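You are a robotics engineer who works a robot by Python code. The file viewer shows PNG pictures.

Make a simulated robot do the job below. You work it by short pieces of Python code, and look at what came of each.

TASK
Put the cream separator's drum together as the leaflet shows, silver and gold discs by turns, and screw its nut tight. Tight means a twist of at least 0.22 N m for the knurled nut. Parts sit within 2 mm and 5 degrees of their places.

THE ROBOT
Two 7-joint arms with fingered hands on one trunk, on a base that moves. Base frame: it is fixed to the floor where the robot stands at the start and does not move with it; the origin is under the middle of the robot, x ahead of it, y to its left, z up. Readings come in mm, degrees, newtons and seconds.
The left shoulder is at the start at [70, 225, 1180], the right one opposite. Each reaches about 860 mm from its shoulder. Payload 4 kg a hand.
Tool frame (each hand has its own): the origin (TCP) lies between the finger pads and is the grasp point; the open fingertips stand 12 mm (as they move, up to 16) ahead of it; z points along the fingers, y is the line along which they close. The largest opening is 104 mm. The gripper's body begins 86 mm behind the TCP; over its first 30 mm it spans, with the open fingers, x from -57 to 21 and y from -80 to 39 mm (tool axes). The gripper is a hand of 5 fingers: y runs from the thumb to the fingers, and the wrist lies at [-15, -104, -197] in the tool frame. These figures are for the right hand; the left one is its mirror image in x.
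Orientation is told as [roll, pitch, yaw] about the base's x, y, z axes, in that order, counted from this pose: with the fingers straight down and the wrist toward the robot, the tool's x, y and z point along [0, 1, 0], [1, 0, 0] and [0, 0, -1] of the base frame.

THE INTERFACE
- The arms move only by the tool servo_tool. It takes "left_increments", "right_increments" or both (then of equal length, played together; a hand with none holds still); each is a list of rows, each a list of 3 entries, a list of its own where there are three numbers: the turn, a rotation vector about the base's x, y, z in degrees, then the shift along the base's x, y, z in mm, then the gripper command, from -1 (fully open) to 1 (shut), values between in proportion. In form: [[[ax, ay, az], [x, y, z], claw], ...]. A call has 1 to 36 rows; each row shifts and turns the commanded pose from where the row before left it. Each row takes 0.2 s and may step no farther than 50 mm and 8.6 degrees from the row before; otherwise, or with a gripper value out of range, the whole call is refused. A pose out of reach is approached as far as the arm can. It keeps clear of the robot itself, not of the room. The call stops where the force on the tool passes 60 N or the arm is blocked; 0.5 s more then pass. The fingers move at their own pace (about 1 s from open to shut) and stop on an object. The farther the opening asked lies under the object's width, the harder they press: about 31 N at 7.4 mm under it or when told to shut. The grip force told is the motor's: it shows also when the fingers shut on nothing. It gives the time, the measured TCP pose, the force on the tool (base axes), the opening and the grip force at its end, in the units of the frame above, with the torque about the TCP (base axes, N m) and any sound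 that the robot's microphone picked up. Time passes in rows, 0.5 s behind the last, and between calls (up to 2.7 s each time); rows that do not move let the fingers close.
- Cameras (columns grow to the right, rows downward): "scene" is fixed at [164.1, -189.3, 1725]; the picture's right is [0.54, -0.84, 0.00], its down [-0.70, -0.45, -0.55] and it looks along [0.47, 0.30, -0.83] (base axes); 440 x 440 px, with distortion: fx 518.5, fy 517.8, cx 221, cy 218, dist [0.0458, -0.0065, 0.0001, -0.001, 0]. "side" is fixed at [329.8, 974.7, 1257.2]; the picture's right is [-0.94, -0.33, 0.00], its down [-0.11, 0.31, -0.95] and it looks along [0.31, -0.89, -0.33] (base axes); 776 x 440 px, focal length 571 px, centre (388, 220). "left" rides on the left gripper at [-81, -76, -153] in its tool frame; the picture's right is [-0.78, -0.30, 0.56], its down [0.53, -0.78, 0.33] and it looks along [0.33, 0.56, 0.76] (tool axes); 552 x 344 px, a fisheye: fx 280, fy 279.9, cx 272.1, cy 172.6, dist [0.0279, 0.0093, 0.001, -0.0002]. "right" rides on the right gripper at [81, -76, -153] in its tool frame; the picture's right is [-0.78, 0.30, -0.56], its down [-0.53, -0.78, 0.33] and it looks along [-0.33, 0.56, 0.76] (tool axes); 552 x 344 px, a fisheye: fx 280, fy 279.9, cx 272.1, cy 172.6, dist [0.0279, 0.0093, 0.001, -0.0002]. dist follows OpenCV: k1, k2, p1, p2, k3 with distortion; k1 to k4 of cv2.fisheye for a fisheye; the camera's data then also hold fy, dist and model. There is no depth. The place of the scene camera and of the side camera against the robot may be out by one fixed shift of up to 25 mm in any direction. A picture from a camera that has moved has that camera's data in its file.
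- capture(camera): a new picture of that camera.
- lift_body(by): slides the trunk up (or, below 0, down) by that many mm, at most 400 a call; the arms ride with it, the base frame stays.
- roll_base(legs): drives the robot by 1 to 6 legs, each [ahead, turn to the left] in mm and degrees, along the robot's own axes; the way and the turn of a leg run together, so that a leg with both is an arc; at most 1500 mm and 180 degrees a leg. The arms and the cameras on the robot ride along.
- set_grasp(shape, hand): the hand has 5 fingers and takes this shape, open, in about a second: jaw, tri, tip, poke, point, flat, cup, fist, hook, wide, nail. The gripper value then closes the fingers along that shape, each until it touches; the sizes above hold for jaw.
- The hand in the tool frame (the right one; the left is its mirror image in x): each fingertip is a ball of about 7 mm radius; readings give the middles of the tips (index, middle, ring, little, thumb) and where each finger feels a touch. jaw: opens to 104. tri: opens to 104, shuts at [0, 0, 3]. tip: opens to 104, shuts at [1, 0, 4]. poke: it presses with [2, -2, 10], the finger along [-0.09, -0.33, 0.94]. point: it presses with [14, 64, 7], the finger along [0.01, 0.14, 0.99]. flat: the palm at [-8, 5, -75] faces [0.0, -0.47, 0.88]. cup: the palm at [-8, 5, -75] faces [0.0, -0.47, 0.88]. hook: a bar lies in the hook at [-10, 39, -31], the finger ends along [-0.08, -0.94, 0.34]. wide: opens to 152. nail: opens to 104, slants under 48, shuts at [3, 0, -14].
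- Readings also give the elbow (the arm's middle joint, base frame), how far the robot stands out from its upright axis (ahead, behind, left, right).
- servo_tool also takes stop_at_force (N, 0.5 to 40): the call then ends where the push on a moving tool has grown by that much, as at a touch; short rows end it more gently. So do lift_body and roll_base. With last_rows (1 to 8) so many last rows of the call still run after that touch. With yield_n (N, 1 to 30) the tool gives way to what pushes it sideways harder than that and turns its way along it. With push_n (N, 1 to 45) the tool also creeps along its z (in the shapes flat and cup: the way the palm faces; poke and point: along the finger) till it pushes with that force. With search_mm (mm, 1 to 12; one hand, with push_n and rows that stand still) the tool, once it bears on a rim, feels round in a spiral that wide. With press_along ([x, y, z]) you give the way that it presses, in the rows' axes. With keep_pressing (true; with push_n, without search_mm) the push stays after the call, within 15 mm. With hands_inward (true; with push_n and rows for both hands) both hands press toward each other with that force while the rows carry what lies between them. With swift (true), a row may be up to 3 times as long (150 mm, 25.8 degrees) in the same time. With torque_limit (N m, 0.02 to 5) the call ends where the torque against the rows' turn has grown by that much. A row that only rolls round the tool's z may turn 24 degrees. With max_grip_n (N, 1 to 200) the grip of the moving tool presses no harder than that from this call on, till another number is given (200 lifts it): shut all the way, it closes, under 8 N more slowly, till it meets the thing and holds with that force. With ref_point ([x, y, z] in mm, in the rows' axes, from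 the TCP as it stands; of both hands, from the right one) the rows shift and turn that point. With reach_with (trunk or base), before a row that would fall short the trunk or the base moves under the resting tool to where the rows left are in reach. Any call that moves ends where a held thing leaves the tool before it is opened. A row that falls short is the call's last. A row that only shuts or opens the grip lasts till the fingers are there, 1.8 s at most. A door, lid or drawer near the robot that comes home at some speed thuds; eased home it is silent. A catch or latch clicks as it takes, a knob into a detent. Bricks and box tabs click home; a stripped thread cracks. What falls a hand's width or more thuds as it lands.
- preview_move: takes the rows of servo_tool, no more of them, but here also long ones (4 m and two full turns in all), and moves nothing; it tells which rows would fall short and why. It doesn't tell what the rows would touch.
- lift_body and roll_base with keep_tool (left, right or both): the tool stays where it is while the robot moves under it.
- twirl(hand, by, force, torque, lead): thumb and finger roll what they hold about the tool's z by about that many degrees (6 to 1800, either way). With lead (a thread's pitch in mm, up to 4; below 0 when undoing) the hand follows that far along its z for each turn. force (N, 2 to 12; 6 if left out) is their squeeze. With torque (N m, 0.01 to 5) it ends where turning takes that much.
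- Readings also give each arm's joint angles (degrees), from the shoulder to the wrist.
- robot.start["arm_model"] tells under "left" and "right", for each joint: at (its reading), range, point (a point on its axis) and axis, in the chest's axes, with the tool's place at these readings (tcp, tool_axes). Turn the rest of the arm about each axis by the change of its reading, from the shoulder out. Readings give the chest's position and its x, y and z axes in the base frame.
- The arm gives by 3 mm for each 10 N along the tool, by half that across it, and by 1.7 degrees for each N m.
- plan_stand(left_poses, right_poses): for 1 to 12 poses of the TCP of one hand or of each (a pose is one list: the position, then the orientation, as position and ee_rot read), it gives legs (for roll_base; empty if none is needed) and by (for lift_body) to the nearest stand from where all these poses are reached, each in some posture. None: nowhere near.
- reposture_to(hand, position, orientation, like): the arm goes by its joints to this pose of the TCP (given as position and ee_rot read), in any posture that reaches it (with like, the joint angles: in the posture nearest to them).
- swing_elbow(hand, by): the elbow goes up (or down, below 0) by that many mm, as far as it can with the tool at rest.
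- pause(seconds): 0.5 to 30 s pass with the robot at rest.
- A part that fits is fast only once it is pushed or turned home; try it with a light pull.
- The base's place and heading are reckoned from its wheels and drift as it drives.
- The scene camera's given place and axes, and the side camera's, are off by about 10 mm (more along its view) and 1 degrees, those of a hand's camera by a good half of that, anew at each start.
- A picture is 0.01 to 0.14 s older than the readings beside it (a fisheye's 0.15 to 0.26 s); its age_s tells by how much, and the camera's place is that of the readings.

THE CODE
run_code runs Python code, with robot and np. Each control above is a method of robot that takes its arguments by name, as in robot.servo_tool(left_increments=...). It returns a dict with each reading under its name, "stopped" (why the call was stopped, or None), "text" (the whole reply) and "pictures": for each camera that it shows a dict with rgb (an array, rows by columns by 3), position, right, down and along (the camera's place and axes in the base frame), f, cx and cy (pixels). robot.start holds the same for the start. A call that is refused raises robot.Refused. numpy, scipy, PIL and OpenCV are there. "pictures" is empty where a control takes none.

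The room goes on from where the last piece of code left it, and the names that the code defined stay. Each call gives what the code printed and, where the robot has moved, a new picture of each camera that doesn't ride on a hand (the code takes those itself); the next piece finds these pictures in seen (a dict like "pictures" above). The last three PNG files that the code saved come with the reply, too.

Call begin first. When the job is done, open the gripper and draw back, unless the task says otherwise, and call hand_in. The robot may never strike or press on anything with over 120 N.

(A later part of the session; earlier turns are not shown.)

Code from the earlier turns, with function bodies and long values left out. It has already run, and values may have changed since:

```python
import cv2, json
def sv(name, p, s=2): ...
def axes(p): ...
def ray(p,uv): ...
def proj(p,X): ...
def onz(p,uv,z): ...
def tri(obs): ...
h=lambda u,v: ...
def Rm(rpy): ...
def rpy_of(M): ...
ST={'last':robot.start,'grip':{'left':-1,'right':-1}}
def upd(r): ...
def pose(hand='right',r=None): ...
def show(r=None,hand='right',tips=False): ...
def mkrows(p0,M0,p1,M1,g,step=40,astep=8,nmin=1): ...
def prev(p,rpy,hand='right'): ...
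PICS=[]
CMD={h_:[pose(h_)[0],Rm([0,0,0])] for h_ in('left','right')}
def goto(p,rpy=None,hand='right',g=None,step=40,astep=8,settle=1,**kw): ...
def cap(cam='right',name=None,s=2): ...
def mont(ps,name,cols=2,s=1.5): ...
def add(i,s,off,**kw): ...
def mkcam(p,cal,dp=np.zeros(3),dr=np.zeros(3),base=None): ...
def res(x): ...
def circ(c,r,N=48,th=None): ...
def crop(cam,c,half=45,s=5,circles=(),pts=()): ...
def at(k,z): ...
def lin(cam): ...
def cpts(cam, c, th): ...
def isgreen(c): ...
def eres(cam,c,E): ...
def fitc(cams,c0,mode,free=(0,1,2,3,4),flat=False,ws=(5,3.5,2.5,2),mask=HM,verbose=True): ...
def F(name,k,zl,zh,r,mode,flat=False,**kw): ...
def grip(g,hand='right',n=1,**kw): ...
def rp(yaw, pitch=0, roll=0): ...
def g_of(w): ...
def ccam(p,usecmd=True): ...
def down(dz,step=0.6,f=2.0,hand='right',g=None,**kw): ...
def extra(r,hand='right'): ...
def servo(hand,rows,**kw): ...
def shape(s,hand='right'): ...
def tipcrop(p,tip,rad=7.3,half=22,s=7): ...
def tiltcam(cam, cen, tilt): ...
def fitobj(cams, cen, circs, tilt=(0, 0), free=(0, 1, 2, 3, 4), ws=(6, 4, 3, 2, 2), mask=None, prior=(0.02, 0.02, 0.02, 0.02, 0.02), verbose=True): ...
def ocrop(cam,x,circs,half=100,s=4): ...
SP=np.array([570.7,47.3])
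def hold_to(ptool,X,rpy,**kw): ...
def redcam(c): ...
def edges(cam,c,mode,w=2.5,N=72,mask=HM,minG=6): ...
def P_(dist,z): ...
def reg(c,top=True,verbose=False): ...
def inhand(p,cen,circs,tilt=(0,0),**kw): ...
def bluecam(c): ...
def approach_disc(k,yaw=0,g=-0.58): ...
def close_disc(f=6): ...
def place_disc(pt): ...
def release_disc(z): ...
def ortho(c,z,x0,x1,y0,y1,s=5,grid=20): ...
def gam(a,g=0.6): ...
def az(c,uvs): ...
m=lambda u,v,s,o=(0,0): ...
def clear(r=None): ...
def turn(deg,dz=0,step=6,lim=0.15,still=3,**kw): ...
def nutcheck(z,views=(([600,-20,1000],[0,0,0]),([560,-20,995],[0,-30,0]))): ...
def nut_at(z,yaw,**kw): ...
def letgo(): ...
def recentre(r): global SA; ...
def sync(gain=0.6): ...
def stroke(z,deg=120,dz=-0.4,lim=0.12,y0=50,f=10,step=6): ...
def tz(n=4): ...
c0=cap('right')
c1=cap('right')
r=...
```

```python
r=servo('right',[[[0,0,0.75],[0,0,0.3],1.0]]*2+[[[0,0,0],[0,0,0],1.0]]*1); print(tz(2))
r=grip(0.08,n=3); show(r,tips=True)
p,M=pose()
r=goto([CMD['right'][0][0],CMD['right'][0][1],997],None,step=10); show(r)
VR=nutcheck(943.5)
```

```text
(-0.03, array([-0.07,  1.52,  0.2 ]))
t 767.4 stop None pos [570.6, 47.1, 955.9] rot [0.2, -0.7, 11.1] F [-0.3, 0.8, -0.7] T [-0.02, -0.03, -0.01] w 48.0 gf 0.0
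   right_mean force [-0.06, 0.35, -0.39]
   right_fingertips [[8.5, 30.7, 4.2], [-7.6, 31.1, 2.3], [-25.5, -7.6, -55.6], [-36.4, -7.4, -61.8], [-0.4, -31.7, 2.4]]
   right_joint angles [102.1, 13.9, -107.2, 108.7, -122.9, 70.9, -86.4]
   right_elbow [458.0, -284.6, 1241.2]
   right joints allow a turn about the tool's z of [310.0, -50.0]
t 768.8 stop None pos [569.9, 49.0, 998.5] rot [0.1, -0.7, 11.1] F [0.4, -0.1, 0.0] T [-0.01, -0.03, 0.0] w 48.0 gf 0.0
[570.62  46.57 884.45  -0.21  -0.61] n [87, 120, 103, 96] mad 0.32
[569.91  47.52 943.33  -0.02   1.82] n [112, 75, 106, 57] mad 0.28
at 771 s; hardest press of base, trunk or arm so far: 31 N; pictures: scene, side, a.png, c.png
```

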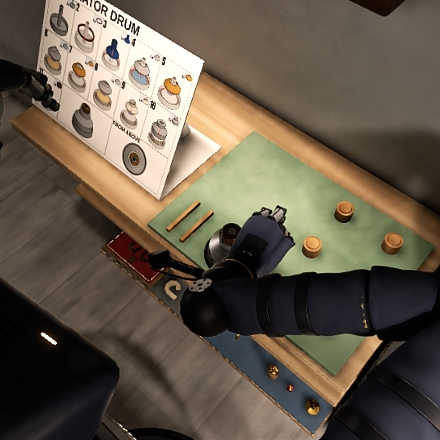

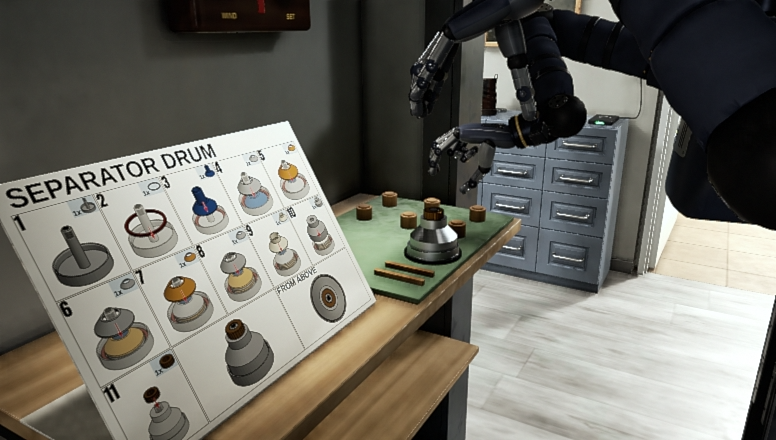

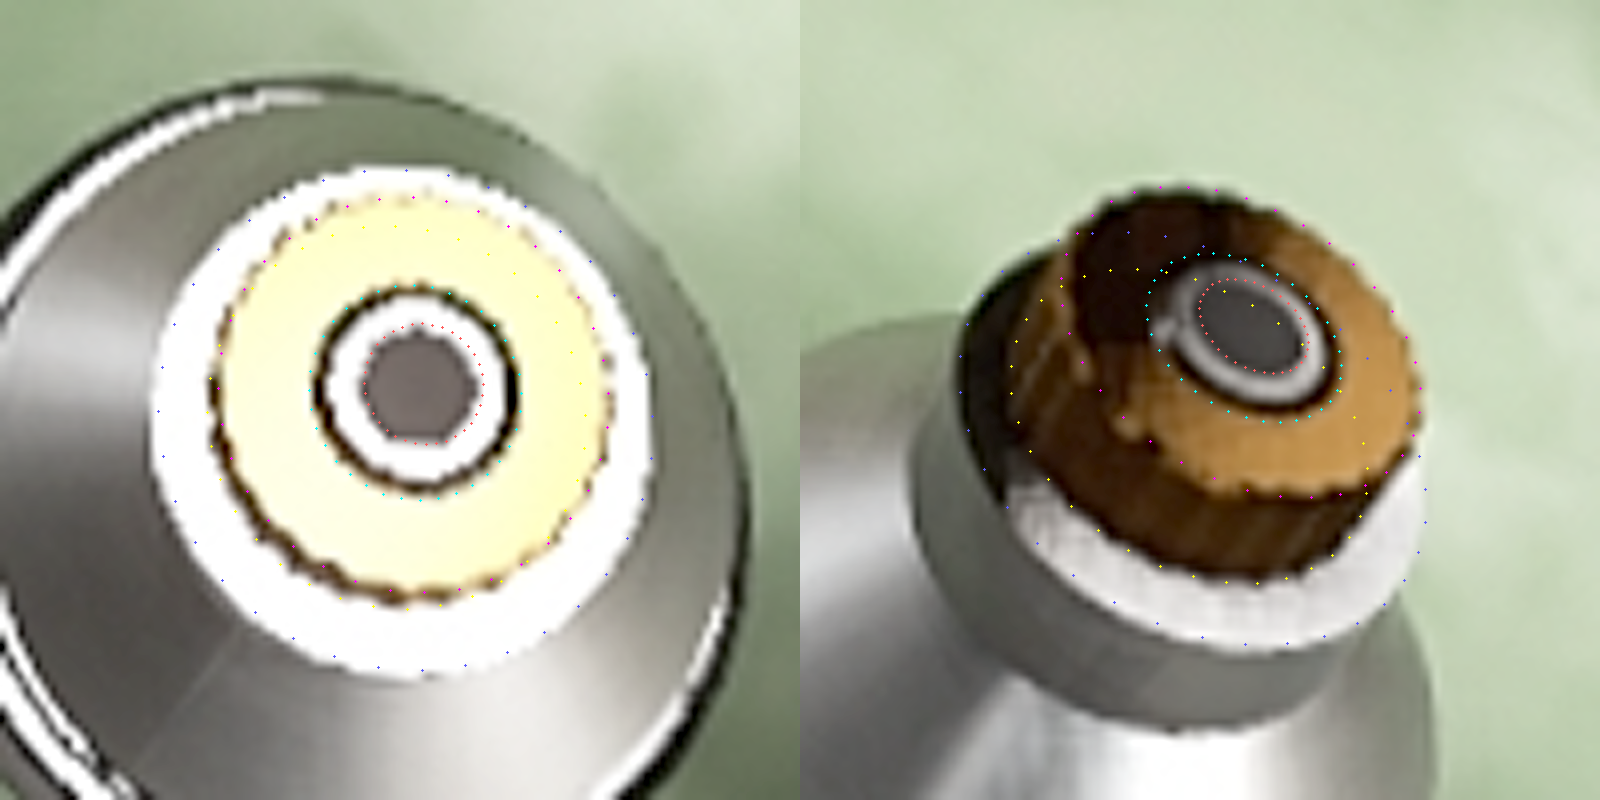

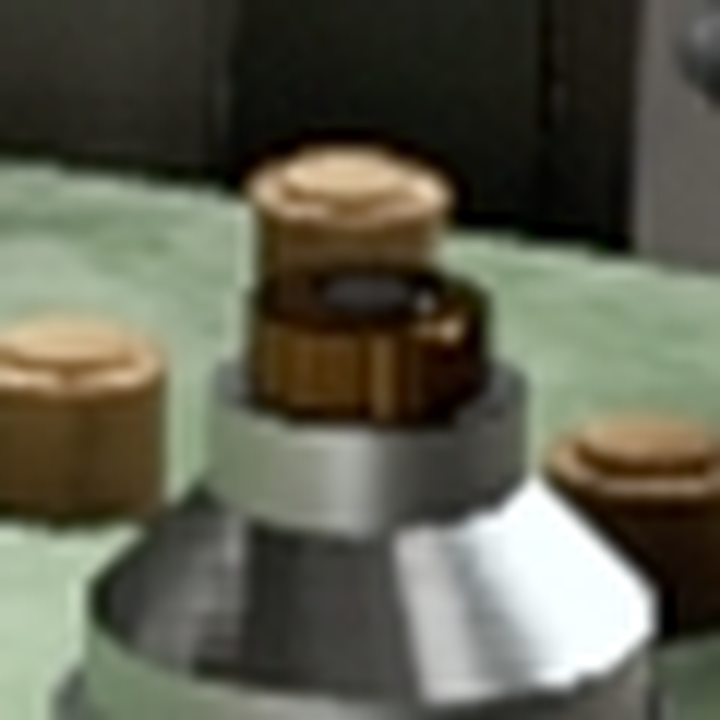

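```python
tops=[p for p in PICS if p.get('cam')=='right' and np.linalg.norm(p['tcp']-[601,-20,1000])<6 and abs(p['R'][2,2]+1)<0.01]
print([(p['id'],p.get('t')) for p in tops], len(PICS), c0['id'], c1['id'])
def unwrap(c,A):
    th=np.radians(np.arange(0,360,0.5)); s=np.linspace(0,1,40)
    r=40.5+(24.5-40.5)*s; z=884.5+25+(47-25)*s
    P=np.stack([A[0]+r[:,None]*np.cos(th),A[1]+r[:,None]*np.sin(th),z[:,None]+0*th],-1)
    uv=proj(c,P.reshape(-1,3)).reshape(40,-1,2).astype(np.float32)
    return cv2.remap(c['rgb'],uv[...,0],uv[...,1],cv2.INTER_CUBIC)
ims=[]
L_=tops[-5:]
for p in L_:
    q=reg(ccam(p),top=False); ims.append(gam(crop(q,[*SP,925],55,4),0.7))
mont(ims,'a',3,1)
U=[]
for p in L_+[c0,c1]:
    q=ccam(p,usecmd=False) if p in () else ccam(p)
    u=unwrap(q,SP); U.append(gam(u,0.6)); U.append(np.zeros((3,720,3),np.uint8))
im=np.vstack(U)
for a_ in range(0,360,30): cv2.putText(im,str(a_),(a_*2,10),cv2.FONT_HERSHEY_SIMPLEX,0.3,(255,0,0))
sv('b',im,2)
```

```text
[(46, None), (67, None), (81, None), (89, None), (97, None), (105, None), (116, None), (124, None), (141, None), (162, None), (165, None), (170, None), (183, None), (189, None)] 192 187 188
at 771 s; hardest press of base, trunk or arm so far: 31 N; pictures: a.png, b.png
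```

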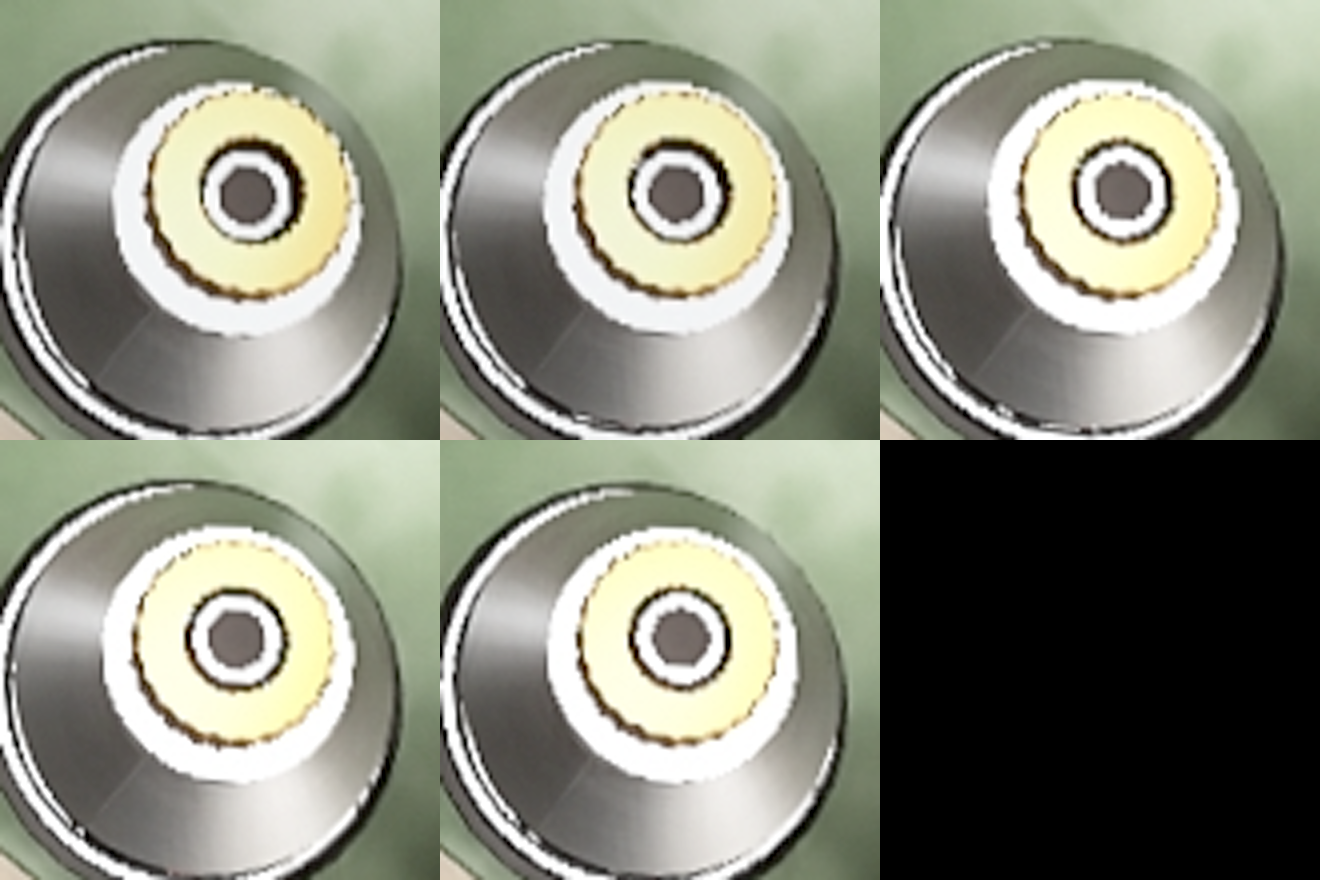

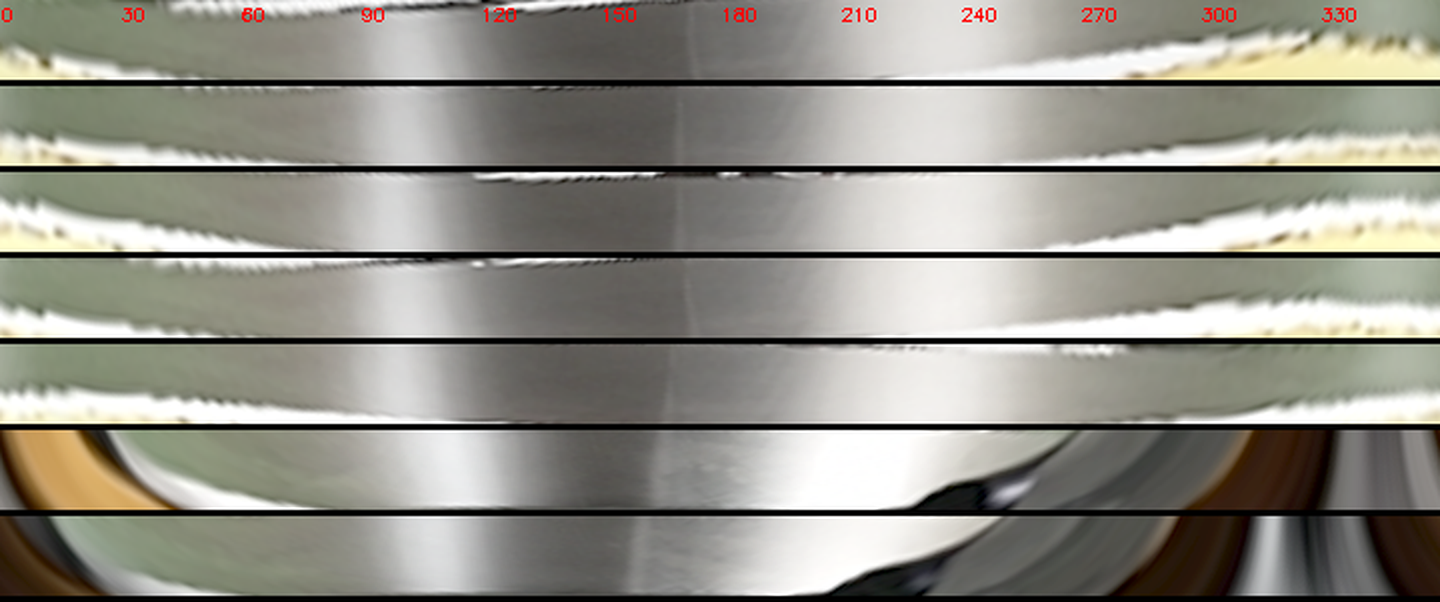

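```python
SA=np.array([570.2,47.3])
r=goto([570,20,995],[0,-0.6,20],g=0.08)
r=nut_at(970,30)
r=nut_at(944.5,30); sync(); r=nut_at(944.5,30); show(r)
print('free',tz(3))
r=grip(1,n=3,max_grip_n=30); show(r,tips=True)
print('gripped',tz(2))
d0=cap('right')
def tstep(da=-1.5,Fz=0.0,n=3,lat=True):
    F_=np.array(ST['last'].get('right_mean force',ST['last']['right_wrist_force']))
    d=np.array([0,0,np.clip((F_[2]-Fz)/1.7*0.6,-1.5,1.5)])
    if lat: d[:2]=np.clip(F_[:2]*0.15,-0.5,0.5)
    r=servo('right',[[[0,0,da/2],list(d/2),1.0]]*2+[[[0,0,0],[0,0,0],1.0]]*1)
    snd=[l for l in r['text'].split('\n') if 'sound' in l.lower() or 'hear' in l.lower()]
    t_,F_=tz(n)
    print(r['right_ee_rot'],r['right_position'],'T',t_,'F',F_,'w',r['right_gripper_width'],[q and q[2] for q in r['right_touch']],snd,r['stopped'])
    return t_,snd
for k in range(16):
    t_,snd=tstep()
    if t_>0.34 or snd: break
d1=cap('right')
U=[]
for p in [d0,d1]:
    U.append(gam(unwrap(ccam(p,usecmd=False),SP),0.6)); U.append(np.zeros((3,720,3),np.uint8))
im=np.vstack(U)
for a_ in range(0,360,30): cv2.putText(im,str(a_),(a_*2,10),cv2.FONT_HERSHEY_SIMPLEX,0.3,(255,0,0))
sv('b',im,2)
mont([gam(d0['rgb'][170:310,150:310],0.7),gam(d1['rgb'][170:310,150:310],0.7)],'a',2,5)
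```

```text
t 775.0 stop None pos [571.4, 47.1, 957.5] rot [-0.1, -0.2, 29.6] F [-0.1, 0.5, 0.6] T [-0.01, -0.02, 0.03] w 47.6 gf 0.1
free (-0.01, array([0.16, 0.15, 0.06]))
t 778.4 stop None pos [571.1, 47.8, 955.9] rot [-0.1, -0.4, 29.9] F [-0.4, 0.6, 0.2] T [0.03, -0.02, 0.08] w 23.8 gf 27.4
   right_mean force [-0.01, 0.28, 0.11]
   right_fingertips [[8.8, 19.3, 4.1], [-8.9, 19.6, 3.3], [-25.5, -5.4, -63.1], [-35.8, -6.8, -68.9], [-1.2, -22.3, 2.6]]
   right_touch [[7.3, 16.8, 3.5], [-8.1, 16.6, 4.0], None, None, [0.0, -18.4, 3.1]]
   right_joint angles [105.7, 18.0, -111.2, 109.1, -119.1, 54.5, -104.5]
   right_elbow [448.5, -308.9, 1255.8]
   right joints allow a turn about the tool's z of [330.0, -30.0]
gripped (0.03, array([-0.2 , -0.12,  0.15]))
[0.2, -0.6, 28.5] [571.3, 47.6, 955.8] T 0.09 F [-0.1  -0.95  0.03] w 22.8 [4.4, 4.0, None, None, 3.1] [] None
[0.1, -0.5, 27.2] [569.0, 48.2, 957.0] T 0.143 F [-0.45 -0.27  0.04] w 22.8 [4.4, 4.2, None, None, 3.1] [] None
[0.1, -0.5, 26.0] [569.0, 48.2, 957.0] T 0.21 F [-0.19 -0.64  0.44] w 22.8 [3.9, 3.8, None, None, 2.2] [] None
[0.0, -0.3, 24.3] [568.8, 47.9, 957.2] T 0.087 F [-0.65  0.29 -0.01] w 22.8 [3.9, 2.9, None, None, 2.3] [] None
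[0.1, -0.4, 22.5] [569.4, 48.3, 957.3] T 0.02 F [-1.66  1.99 -0.04] w 22.3 [4.3, 4.5, None, None, 2.5] [] None
[0.1, -0.2, 21.1] [571.7, 47.6, 957.1] T -0.003 F [-1.69  0.31 -0.05] w 22.3 [3.5, 3.9, None, None, 3.5] [] None
[0.0, -0.4, 19.3] [571.6, 47.6, 957.0] T -0.023 F [ 0.36  1.26 -0.08] w 22.2 [4.3, 3.7, None, None, 2.9] [] None
[0.0, -0.4, 17.9] [570.4, 47.7, 956.3] T 0.107 F [ 0.37  1.   -0.19] w 22.2 [3.8, 4.2, None, None, 2.9] [] None
[0.0, -0.4, 16.8] [570.7, 47.4, 956.4] T 0.117 F [-0.11 -0.53  0.24] w 22.6 [3.9, 4.1, None, None, 2.7] [] None
[0.0, -0.4, 15.1] [569.4, 46.7, 957.1] T 0.06 F [ 1.4  -1.52  0.05] w 22.6 [3.7, 3.9, None, None, 3.0] [] None
[0.1, -0.3, 13.6] [571.1, 48.0, 956.0] T 0.067 F [-0.13  2.19  0.04] w 23.2 [4.2, 3.5, None, None, 3.4] [] None
[0.1, -0.4, 11.9] [571.0, 47.5, 957.2] T 0.013 F [-1.09  0.34 -0.05] w 22.9 [4.4, 3.7, None, None, 3.4] [] None
[-0.1, -0.2, 10.6] [571.1, 47.3, 957.1] T 0.083 F [-0.92 -0.18  0.09] w 22.3 [4.3, 3.9, None, None, 2.5] [] None
[0.2, -0.4, 9.2] [571.5, 46.9, 957.5] T 0.143 F [0.82 0.19 0.21] w 22.2 [4.7, 4.2, None, None, 2.8] [] None
[0.2, -0.3, 7.7] [571.1, 46.4, 957.5] T 0.11 F [-0.12 -0.93 -0.08] w 22.4 [4.0, 4.2, None, None, 2.4] [] None
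[0.0, -0.3, 6.3] [569.9, 47.7, 957.6] T 0.1 F [-0.91  0.02 -0.58] w 22.4 [3.9, 4.1, None, None, 3.3] [] None
at 817 s; hardest press of base, trunk or arm so far: 31 N; pictures: scene, side, b.png, a.png
```

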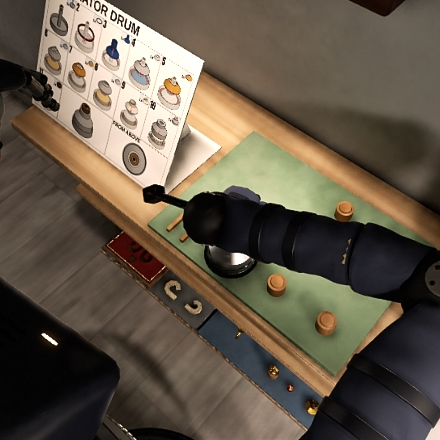

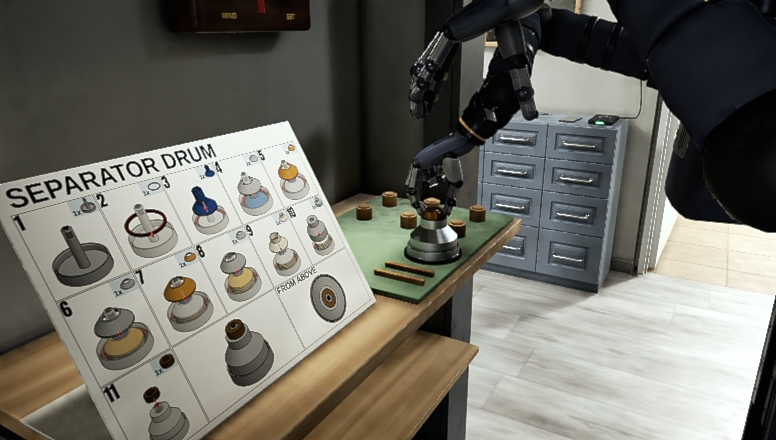

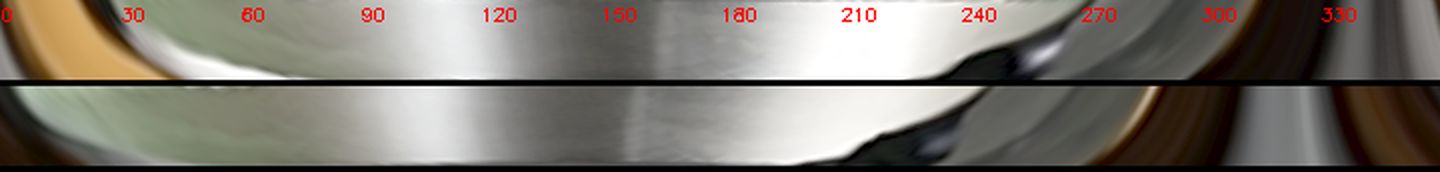

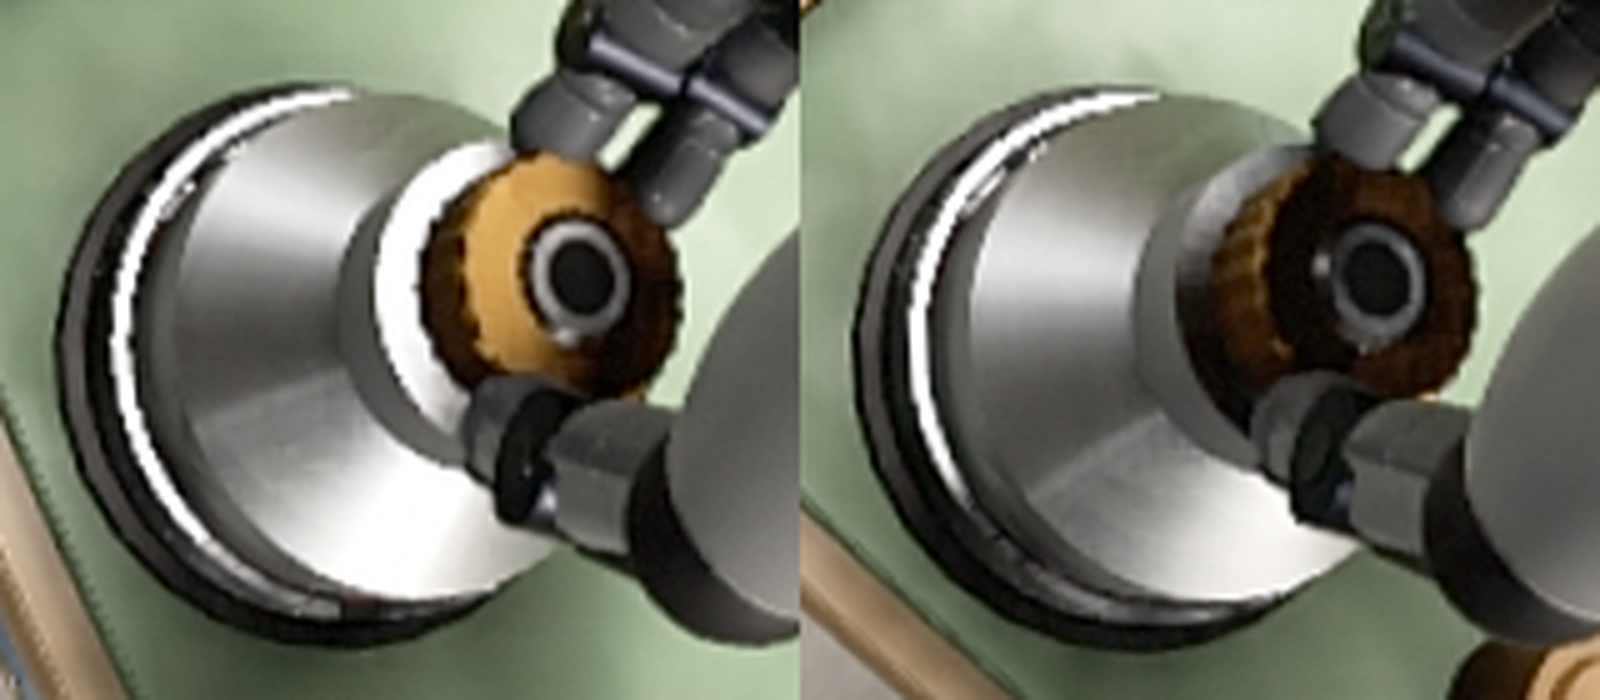

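```python
rows_=[]
for p in PICS[150:]:
    if p.get('cam')!='right': continue
    q=ccam(p,usecmd=False); d=q['position']-np.r_[SP,920]
    az_=np.degrees(np.arctan2(d[1],d[0]))%360; el=np.degrees(np.arctan2(d[2],np.hypot(*d[:2])))
    rows_.append((p['id'],round(az_),round(el),round(np.linalg.norm(d)),p,q))
print([r_[:4] for r_ in rows_])
U=[]
for i_,az_,el,dd,p,q in rows_:
    if i_<158: continue
    u=gam(unwrap(q,SP),0.6)[::2].copy(); 
    g_=cv2.cvtColor(u,cv2.COLOR_RGB2GRAY).astype(np.float32); hp_=g_-cv2.GaussianBlur(g_,(0,0),6)
    u=np.clip(128+hp_*12,0,255).astype(np.uint8); u=np.dstack([u]*3)
    cv2.putText(u,f'{i_} az{az_} el{el}',(0,12),cv2.FONT_HERSHEY_SIMPLEX,0.35,(255,0,0))
    U+= [u,np.zeros((2,720,3),np.uint8)]
im=np.vstack([np.zeros((12,720,3),np.uint8)]+U)
for a_ in range(0,360,30): cv2.putText(im,str(a_),(a_*2,10),cv2.FONT_HERSHEY_SIMPLEX,0.3,(255,255,0))
sv('b',im,2)
```

```text
[(150, 311, 30, 245), (151, 129, 60, 235), (153, 185, 60, 232), (154, 184, 58, 222), (156, 184, 58, 221), (158, 140, 58, 221), (159, 94, 58, 221), (160, 49, 58, 220), (162, 169, 79, 240), (163, 177, 49, 230), (165, 167, 79, 242), (166, 176, 49, 230), (168, 65, 61, 222), (170, 168, 79, 238), (171, 176, 48, 228), (173, 152, 60, 218), (175, 154, 60, 218), (177, 129, 60, 218), (179, 130, 60, 217), (181, 115, 60, 216), (183, 169, 80, 238), (184, 176, 49, 228), (186, 165, 61, 218), (187, 163, 60, 218), (188, 145, 59, 217), (189, 169, 79, 238), (190, 177, 49, 230), (192, 164, 61, 217), (193, 140, 61, 220)]
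at 817 s; hardest press of base, trunk or arm so far: 31 N; pictures: b.png
```

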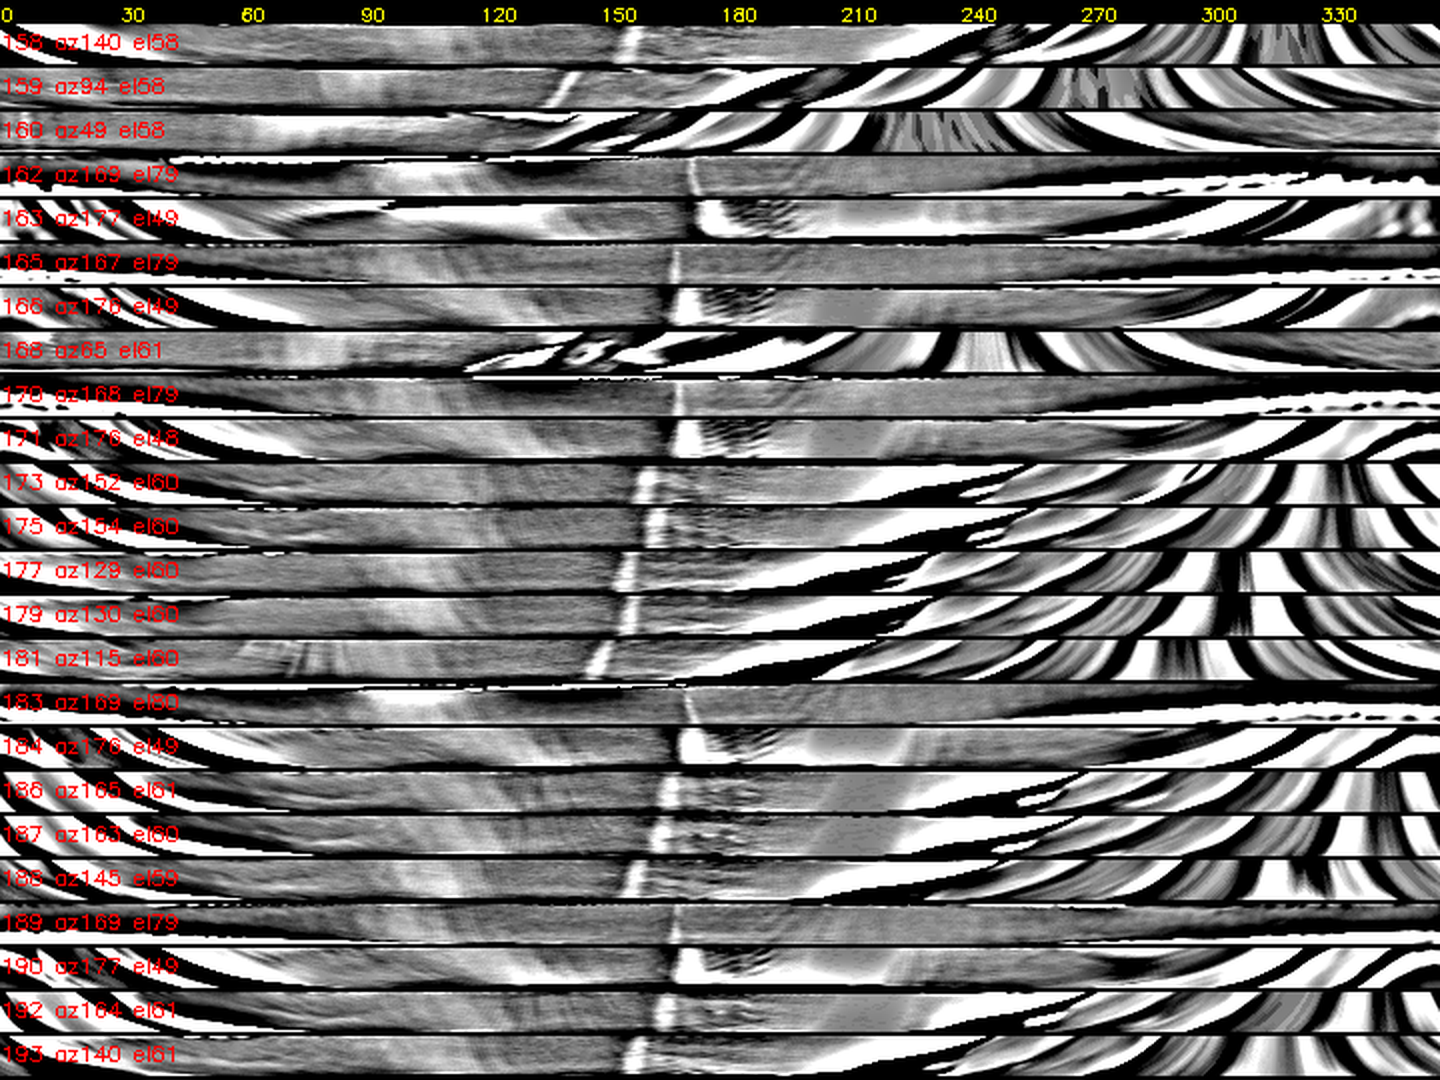

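```python
def unw2(c,A,th0=120,th1=240,dth=0.25,n=80):
    th=np.radians(np.arange(th0,th1,dth)); s=np.linspace(0,1,n)
    r=41+(24-41)*s; z=884.5+24.5+(47.5-24.5)*s
    P=np.stack([A[0]+r[:,None]*np.cos(th),A[1]+r[:,None]*np.sin(th),z[:,None]+0*th],-1)
    uv=proj(c,P.reshape(-1,3)).reshape(n,-1,2).astype(np.float32)
    return cv2.remap(c['rgb'],uv[...,0],uv[...,1],cv2.INTER_CUBIC)
ims=[]
for i_ in [163,166,171,184,190,175,177,179,181,187,188,192,193]:
    p=PICS[i_]; q=ccam(p,usecmd=False)
    try: q=reg(q,top=False)
    except Exception as e: print(e)
    g_=cv2.cvtColor(unw2(q,SP),cv2.COLOR_RGB2GRAY).astype(np.float32)
    g_=g_-g_.mean(0,keepdims=True); g_=g_-cv2.GaussianBlur(g_,(0,0),12)
    u=np.dstack([np.clip(128+g_*10,0,255).astype(np.uint8)]*3)
    cv2.putText(u,str(i_),(0,12),cv2.FONT_HERSHEY_SIMPLEX,0.45,(255,0,0)); ims.append(u)
mont(ims[:5]+[np.zeros_like(ims[0])]+ims[5:],'b',2,1.6)
```

```text
at 817 s; hardest press of base, trunk or arm so far: 31 N; pictures: b.png
```

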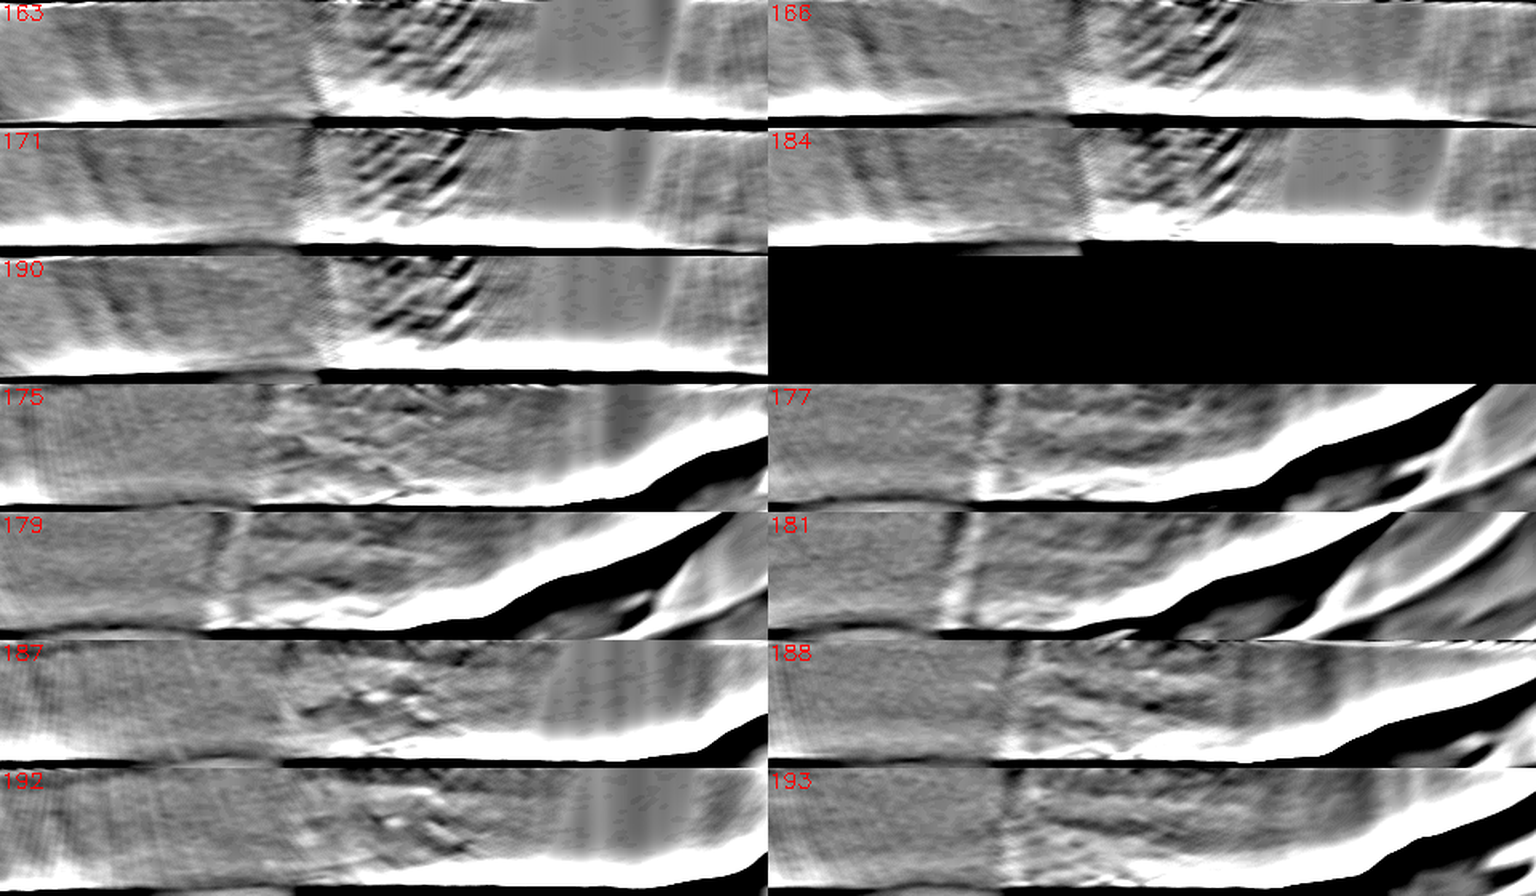

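```python
r=servo('right',[[[0,0,0.75],[0,0,0],1.0]]*2+[[[0,0,0],[0,0,0],1.0]]*1)
r=grip(0.08,n=3)
r=goto([CMD['right'][0][0],CMD['right'][0][1],1000],None,step=10)
r=goto([570,47,1010],[0,-0.6,30]); show(r)
def Lmat(az_,sl):
    a=np.radians(az_); s=np.radians(sl); er=np.array([np.cos(a),np.sin(a),0]); ez=np.array([0,0,1.])
    z=-er*np.cos(s)-ez*np.sin(s); y=-er*np.sin(s)+ez*np.cos(s); x=np.cross(y,z)
    return np.column_stack([x,y,z]),er
ML,er=Lmat(115,45); print(ML,rpy_of(ML))
show(hand='left',tips=True)
print(ST['last']['text'])
```

```text
t 822.8 stop None pos [571.8, 46.5, 1010.8] rot [0.1, -0.6, 29.8] F [-0.5, 0.3, -0.5] T [-0.01, 0.0, -0.01] w 48.1 gf 0.1
[[ 0.91  0.3   0.3 ]
 [ 0.42 -0.64 -0.64]
 [ 0.    0.71 -0.71]] [  0. -45. -65.]
t 822.8 stop None pos [449.7, 330.7, 1171.2] rot [0.1, 0.1, 0.0] F [0.0, 0.3, 0.5] T [-0.02, 0.0, 0.0] w 103.6 gf 0.0
   left_fingertips [[-6.2, 58.1, 3.1], [11.2, 59.4, 3.7], [27.7, 60.1, -0.3], [43.0, 56.8, -19.2], [0.3, -58.8, 2.8]]
   left_joint angles [77.3, 80.8, -30.9, 130.5, 91.0, -102.0, 46.0]
   left_elbow [202.9, 546.7, 1180.4]
t: 822.8
left_position: [449.7, 330.7, 1171.2]
left_ee_rot: [0.1, 0.1, 0.0]
left_wrist_force: [0.0, 0.3, 0.5]
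left_torque: [-0.02, 0.0, 0.0]
left_gripper_width: 103.6
left_gripper_force: 0.0
left_shape: jaw
left_fingertips: [[-6.2, 58.1, 3.1], [11.2, 59.4, 3.7], [27.7, 60.1, -0.3], [43.0, 56.8, -19.2], [0.3, -58.8, 2.8]]
left_joint angles: [77.3, 80.8, -30.9, 130.5, 91.0, -102.0, 46.0]
left_elbow: [202.9, 546.7, 1180.4]
right_position: [571.8, 46.5, 1010.8]
right_ee_rot: [0.1, -0.6, 29.8]
right_wrist_force: [-0.5, 0.3, -0.5]
right_torque: [-0.01, 0.0, -0.01]
right_gripper_width: 48.1
right_gripper_force: 0.1
right_shape: tri
right_fingertips: [[9.0, 30.7, 3.9], [-8.3, 30.5, 3.7], [-25.3, -6.3, -54.8], [-37.1, -8.9, -62.1], [0.8, -32.3, 2.7]]
right_joint angles: [109.3, 19.9, -105.9, 109.2, -111.6, 57.7, -110.1]
right_elbow: [440.1, -318.4, 1276.6]
right joints allow a turn about the tool's z of: [330.0, -30.0]
trunk travel left (down, up): [-673.0, 267.0]
robot x, y, heading: [72.7, 0.8, 0.0]
stands out: [567.0, 270.0, 623.0, 384.0]
chest position: [68.1, 0.2, 1178.8]
chest axes: [[1.0, 0.0001, 0.0], [-0.0001, 1.0, -0.0003], [0.0, 0.0003, 1.0]]
hardest press of base, trunk or arm so far: 31 N
at 823 s; hardest press of base, trunk or arm so far: 31 N; pictures: scene, side
```

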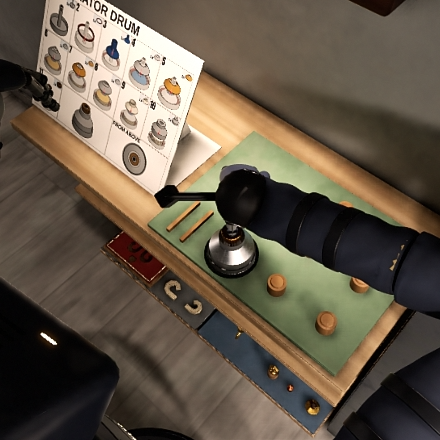

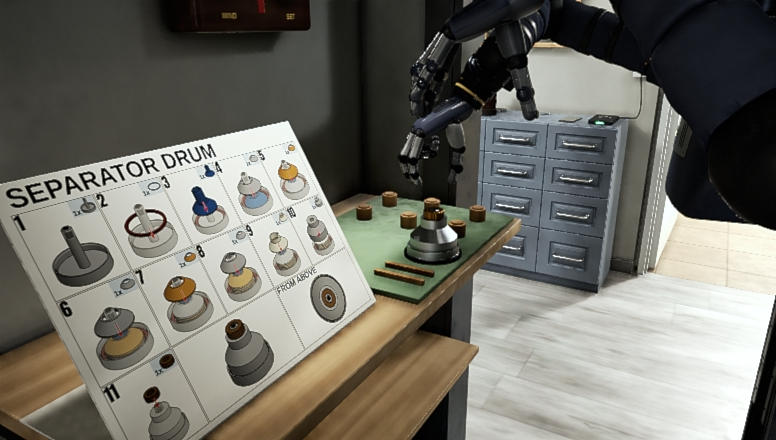

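```python
ML,er=Lmat(120,45); RL=rpy_of(ML); print(RL)
CMD['left']=[pose('left')[0].copy(),pose('left')[1].copy()]
r=shape('poke',hand='left'); show(r,hand='left',tips=True)
prev([470,220,1080],RL,hand='left')
p0,M0=pose('left')
rows=mkrows(p0,M0,[470,220,1080],ML,-1)+mkrows(np.array([470,220,1080.]),ML,[525,125,975],ML,-1)+mkrows(np.array([525,125,975.]),ML,[550,82,922],ML,-1)
print(robot.preview_move(left_increments=rows)['text'])
```

```text
[  0. -45. -60.]
t 824.4 stop None pos [449.7, 330.6, 1171.5] rot [0.1, 0.0, 0.0] F [0.0, 0.0, 0.0] T [-0.02, 0.0, 0.01] w 0.2 gf 0.0
   left_fingertips [[-2.6, 5.6, 3.9], [9.4, -2.9, -42.1], [24.9, -7.3, -52.3], [38.2, -9.1, -55.7], [-11.8, 0.4, -38.7]]
   left_joint angles [77.4, 80.8, -30.9, 130.5, 91.0, -102.0, 46.0]
   left_elbow [202.9, 546.7, 1180.4]
[470, 220, 1080] [  0. -45. -60.] every row is in reach
left fingertips at the last pose, as now bent (base frame): [[471.0, 213.0, 1079.0], [462.0, 251.0, 1107.0], [471.0, 267.0, 1111.0], [480.0, 278.0, 1112.0], [447.0, 236.0, 1107.0]]
every row is in reach
left fingertips at the last pose, as now bent (base frame): [[551.0, 75.0, 921.0], [542.0, 113.0, 949.0], [551.0, 129.0, 953.0], [560.0, 139.0, 954.0], [527.0, 98.0, 949.0]]
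at 824 s; hardest press of base, trunk or arm so far: 31 N; pictures: scene, side
```

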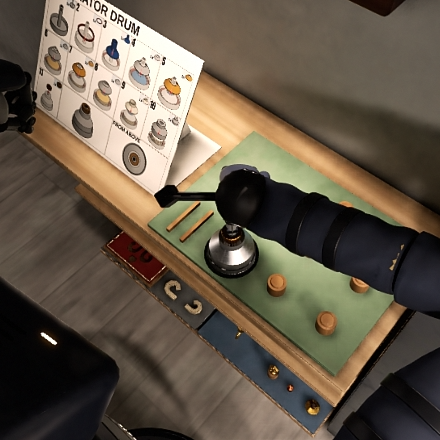

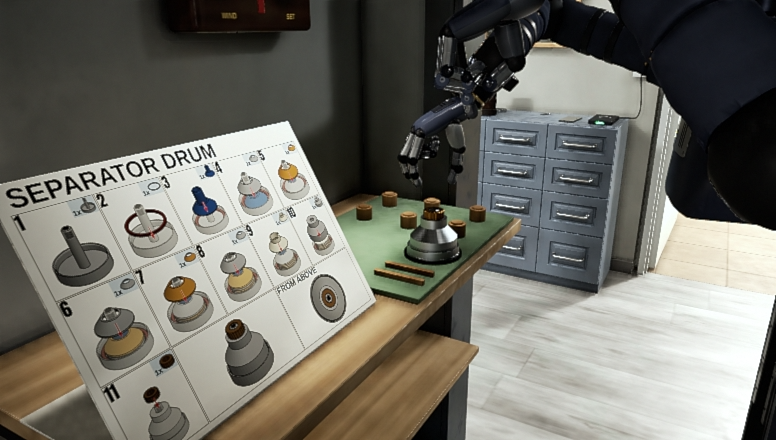

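```python
r=goto([470,220,1080],RL,hand='left',step=25,astep=6); show(r,hand='left',tips=True)
if not r['stopped']:
    r=goto([522,130,978],RL,hand='left',step=10,stop_at_force=6); show(r,hand='left',tips=True)
show(r); print([l for l in r['text'].split('\n') if 'chest' in l or 'hardest' in l or 'leant' in l])
mont([cap('left'),cap('right')],'a',1,1.6)
```

```text
t 827.7 stop None pos [471.0, 220.3, 1080.6] rot [-0.1, -45.2, -60.2] F [0.2, -0.1, 0.1] T [-0.01, -0.03, 0.03] w 0.2 gf 0.0
   left_fingertips [[-3.2, 0.5, 2.6], [8.8, -4.5, -47.1], [24.5, -6.9, -54.5], [36.6, -8.6, -62.2], [-6.3, -2.3, -40.7]]
   left_joint angles [100.0, 100.1, -105.9, 130.5, 165.1, -29.6, -83.3]
   left_elbow [99.8, 552.5, 1167.0]
   left joints allow a turn about the tool's z of [160.0, -30.0]
t 830.2 stop None pos [485.9, 190.2, 1045.9] rot [-0.1, -44.7, -60.0] F [0.1, -0.6, 0.7] T [-0.02, -0.01, 0.02] w 0.2 gf 0.0
   left_fingertips [[-3.2, 0.5, 2.6], [8.8, -4.5, -47.1], [24.5, -6.9, -54.5], [36.6, -8.6, -62.2], [-6.3, -2.3, -40.7]]
   left_joint angles [134.1, 95.1, -145.9, 130.4, 164.0, -22.3, -87.4]
   left_elbow [138.2, 557.6, 1154.6]
   left joints allow a turn about the tool's z of [0.0, -20.0]
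t 830.2 stop None pos [571.9, 46.4, 1010.7] rot [0.2, -0.6, 29.7] F [-0.7, 0.1, -0.4] T [0.0, -0.03, -0.02] w 48.1 gf 0.1
['chest position: [68.3, 0.0, 1178.8]', 'chest axes: [[1.0, 0.0001, -0.0001], [-0.0001, 1.0, -0.0001], [0.0001, 0.0001, 1.0]]', 'hardest press of base, trunk or arm so far: 31 N']
at 830 s; hardest press of base, trunk or arm so far: 31 N; pictures: scene, side, a.png
```

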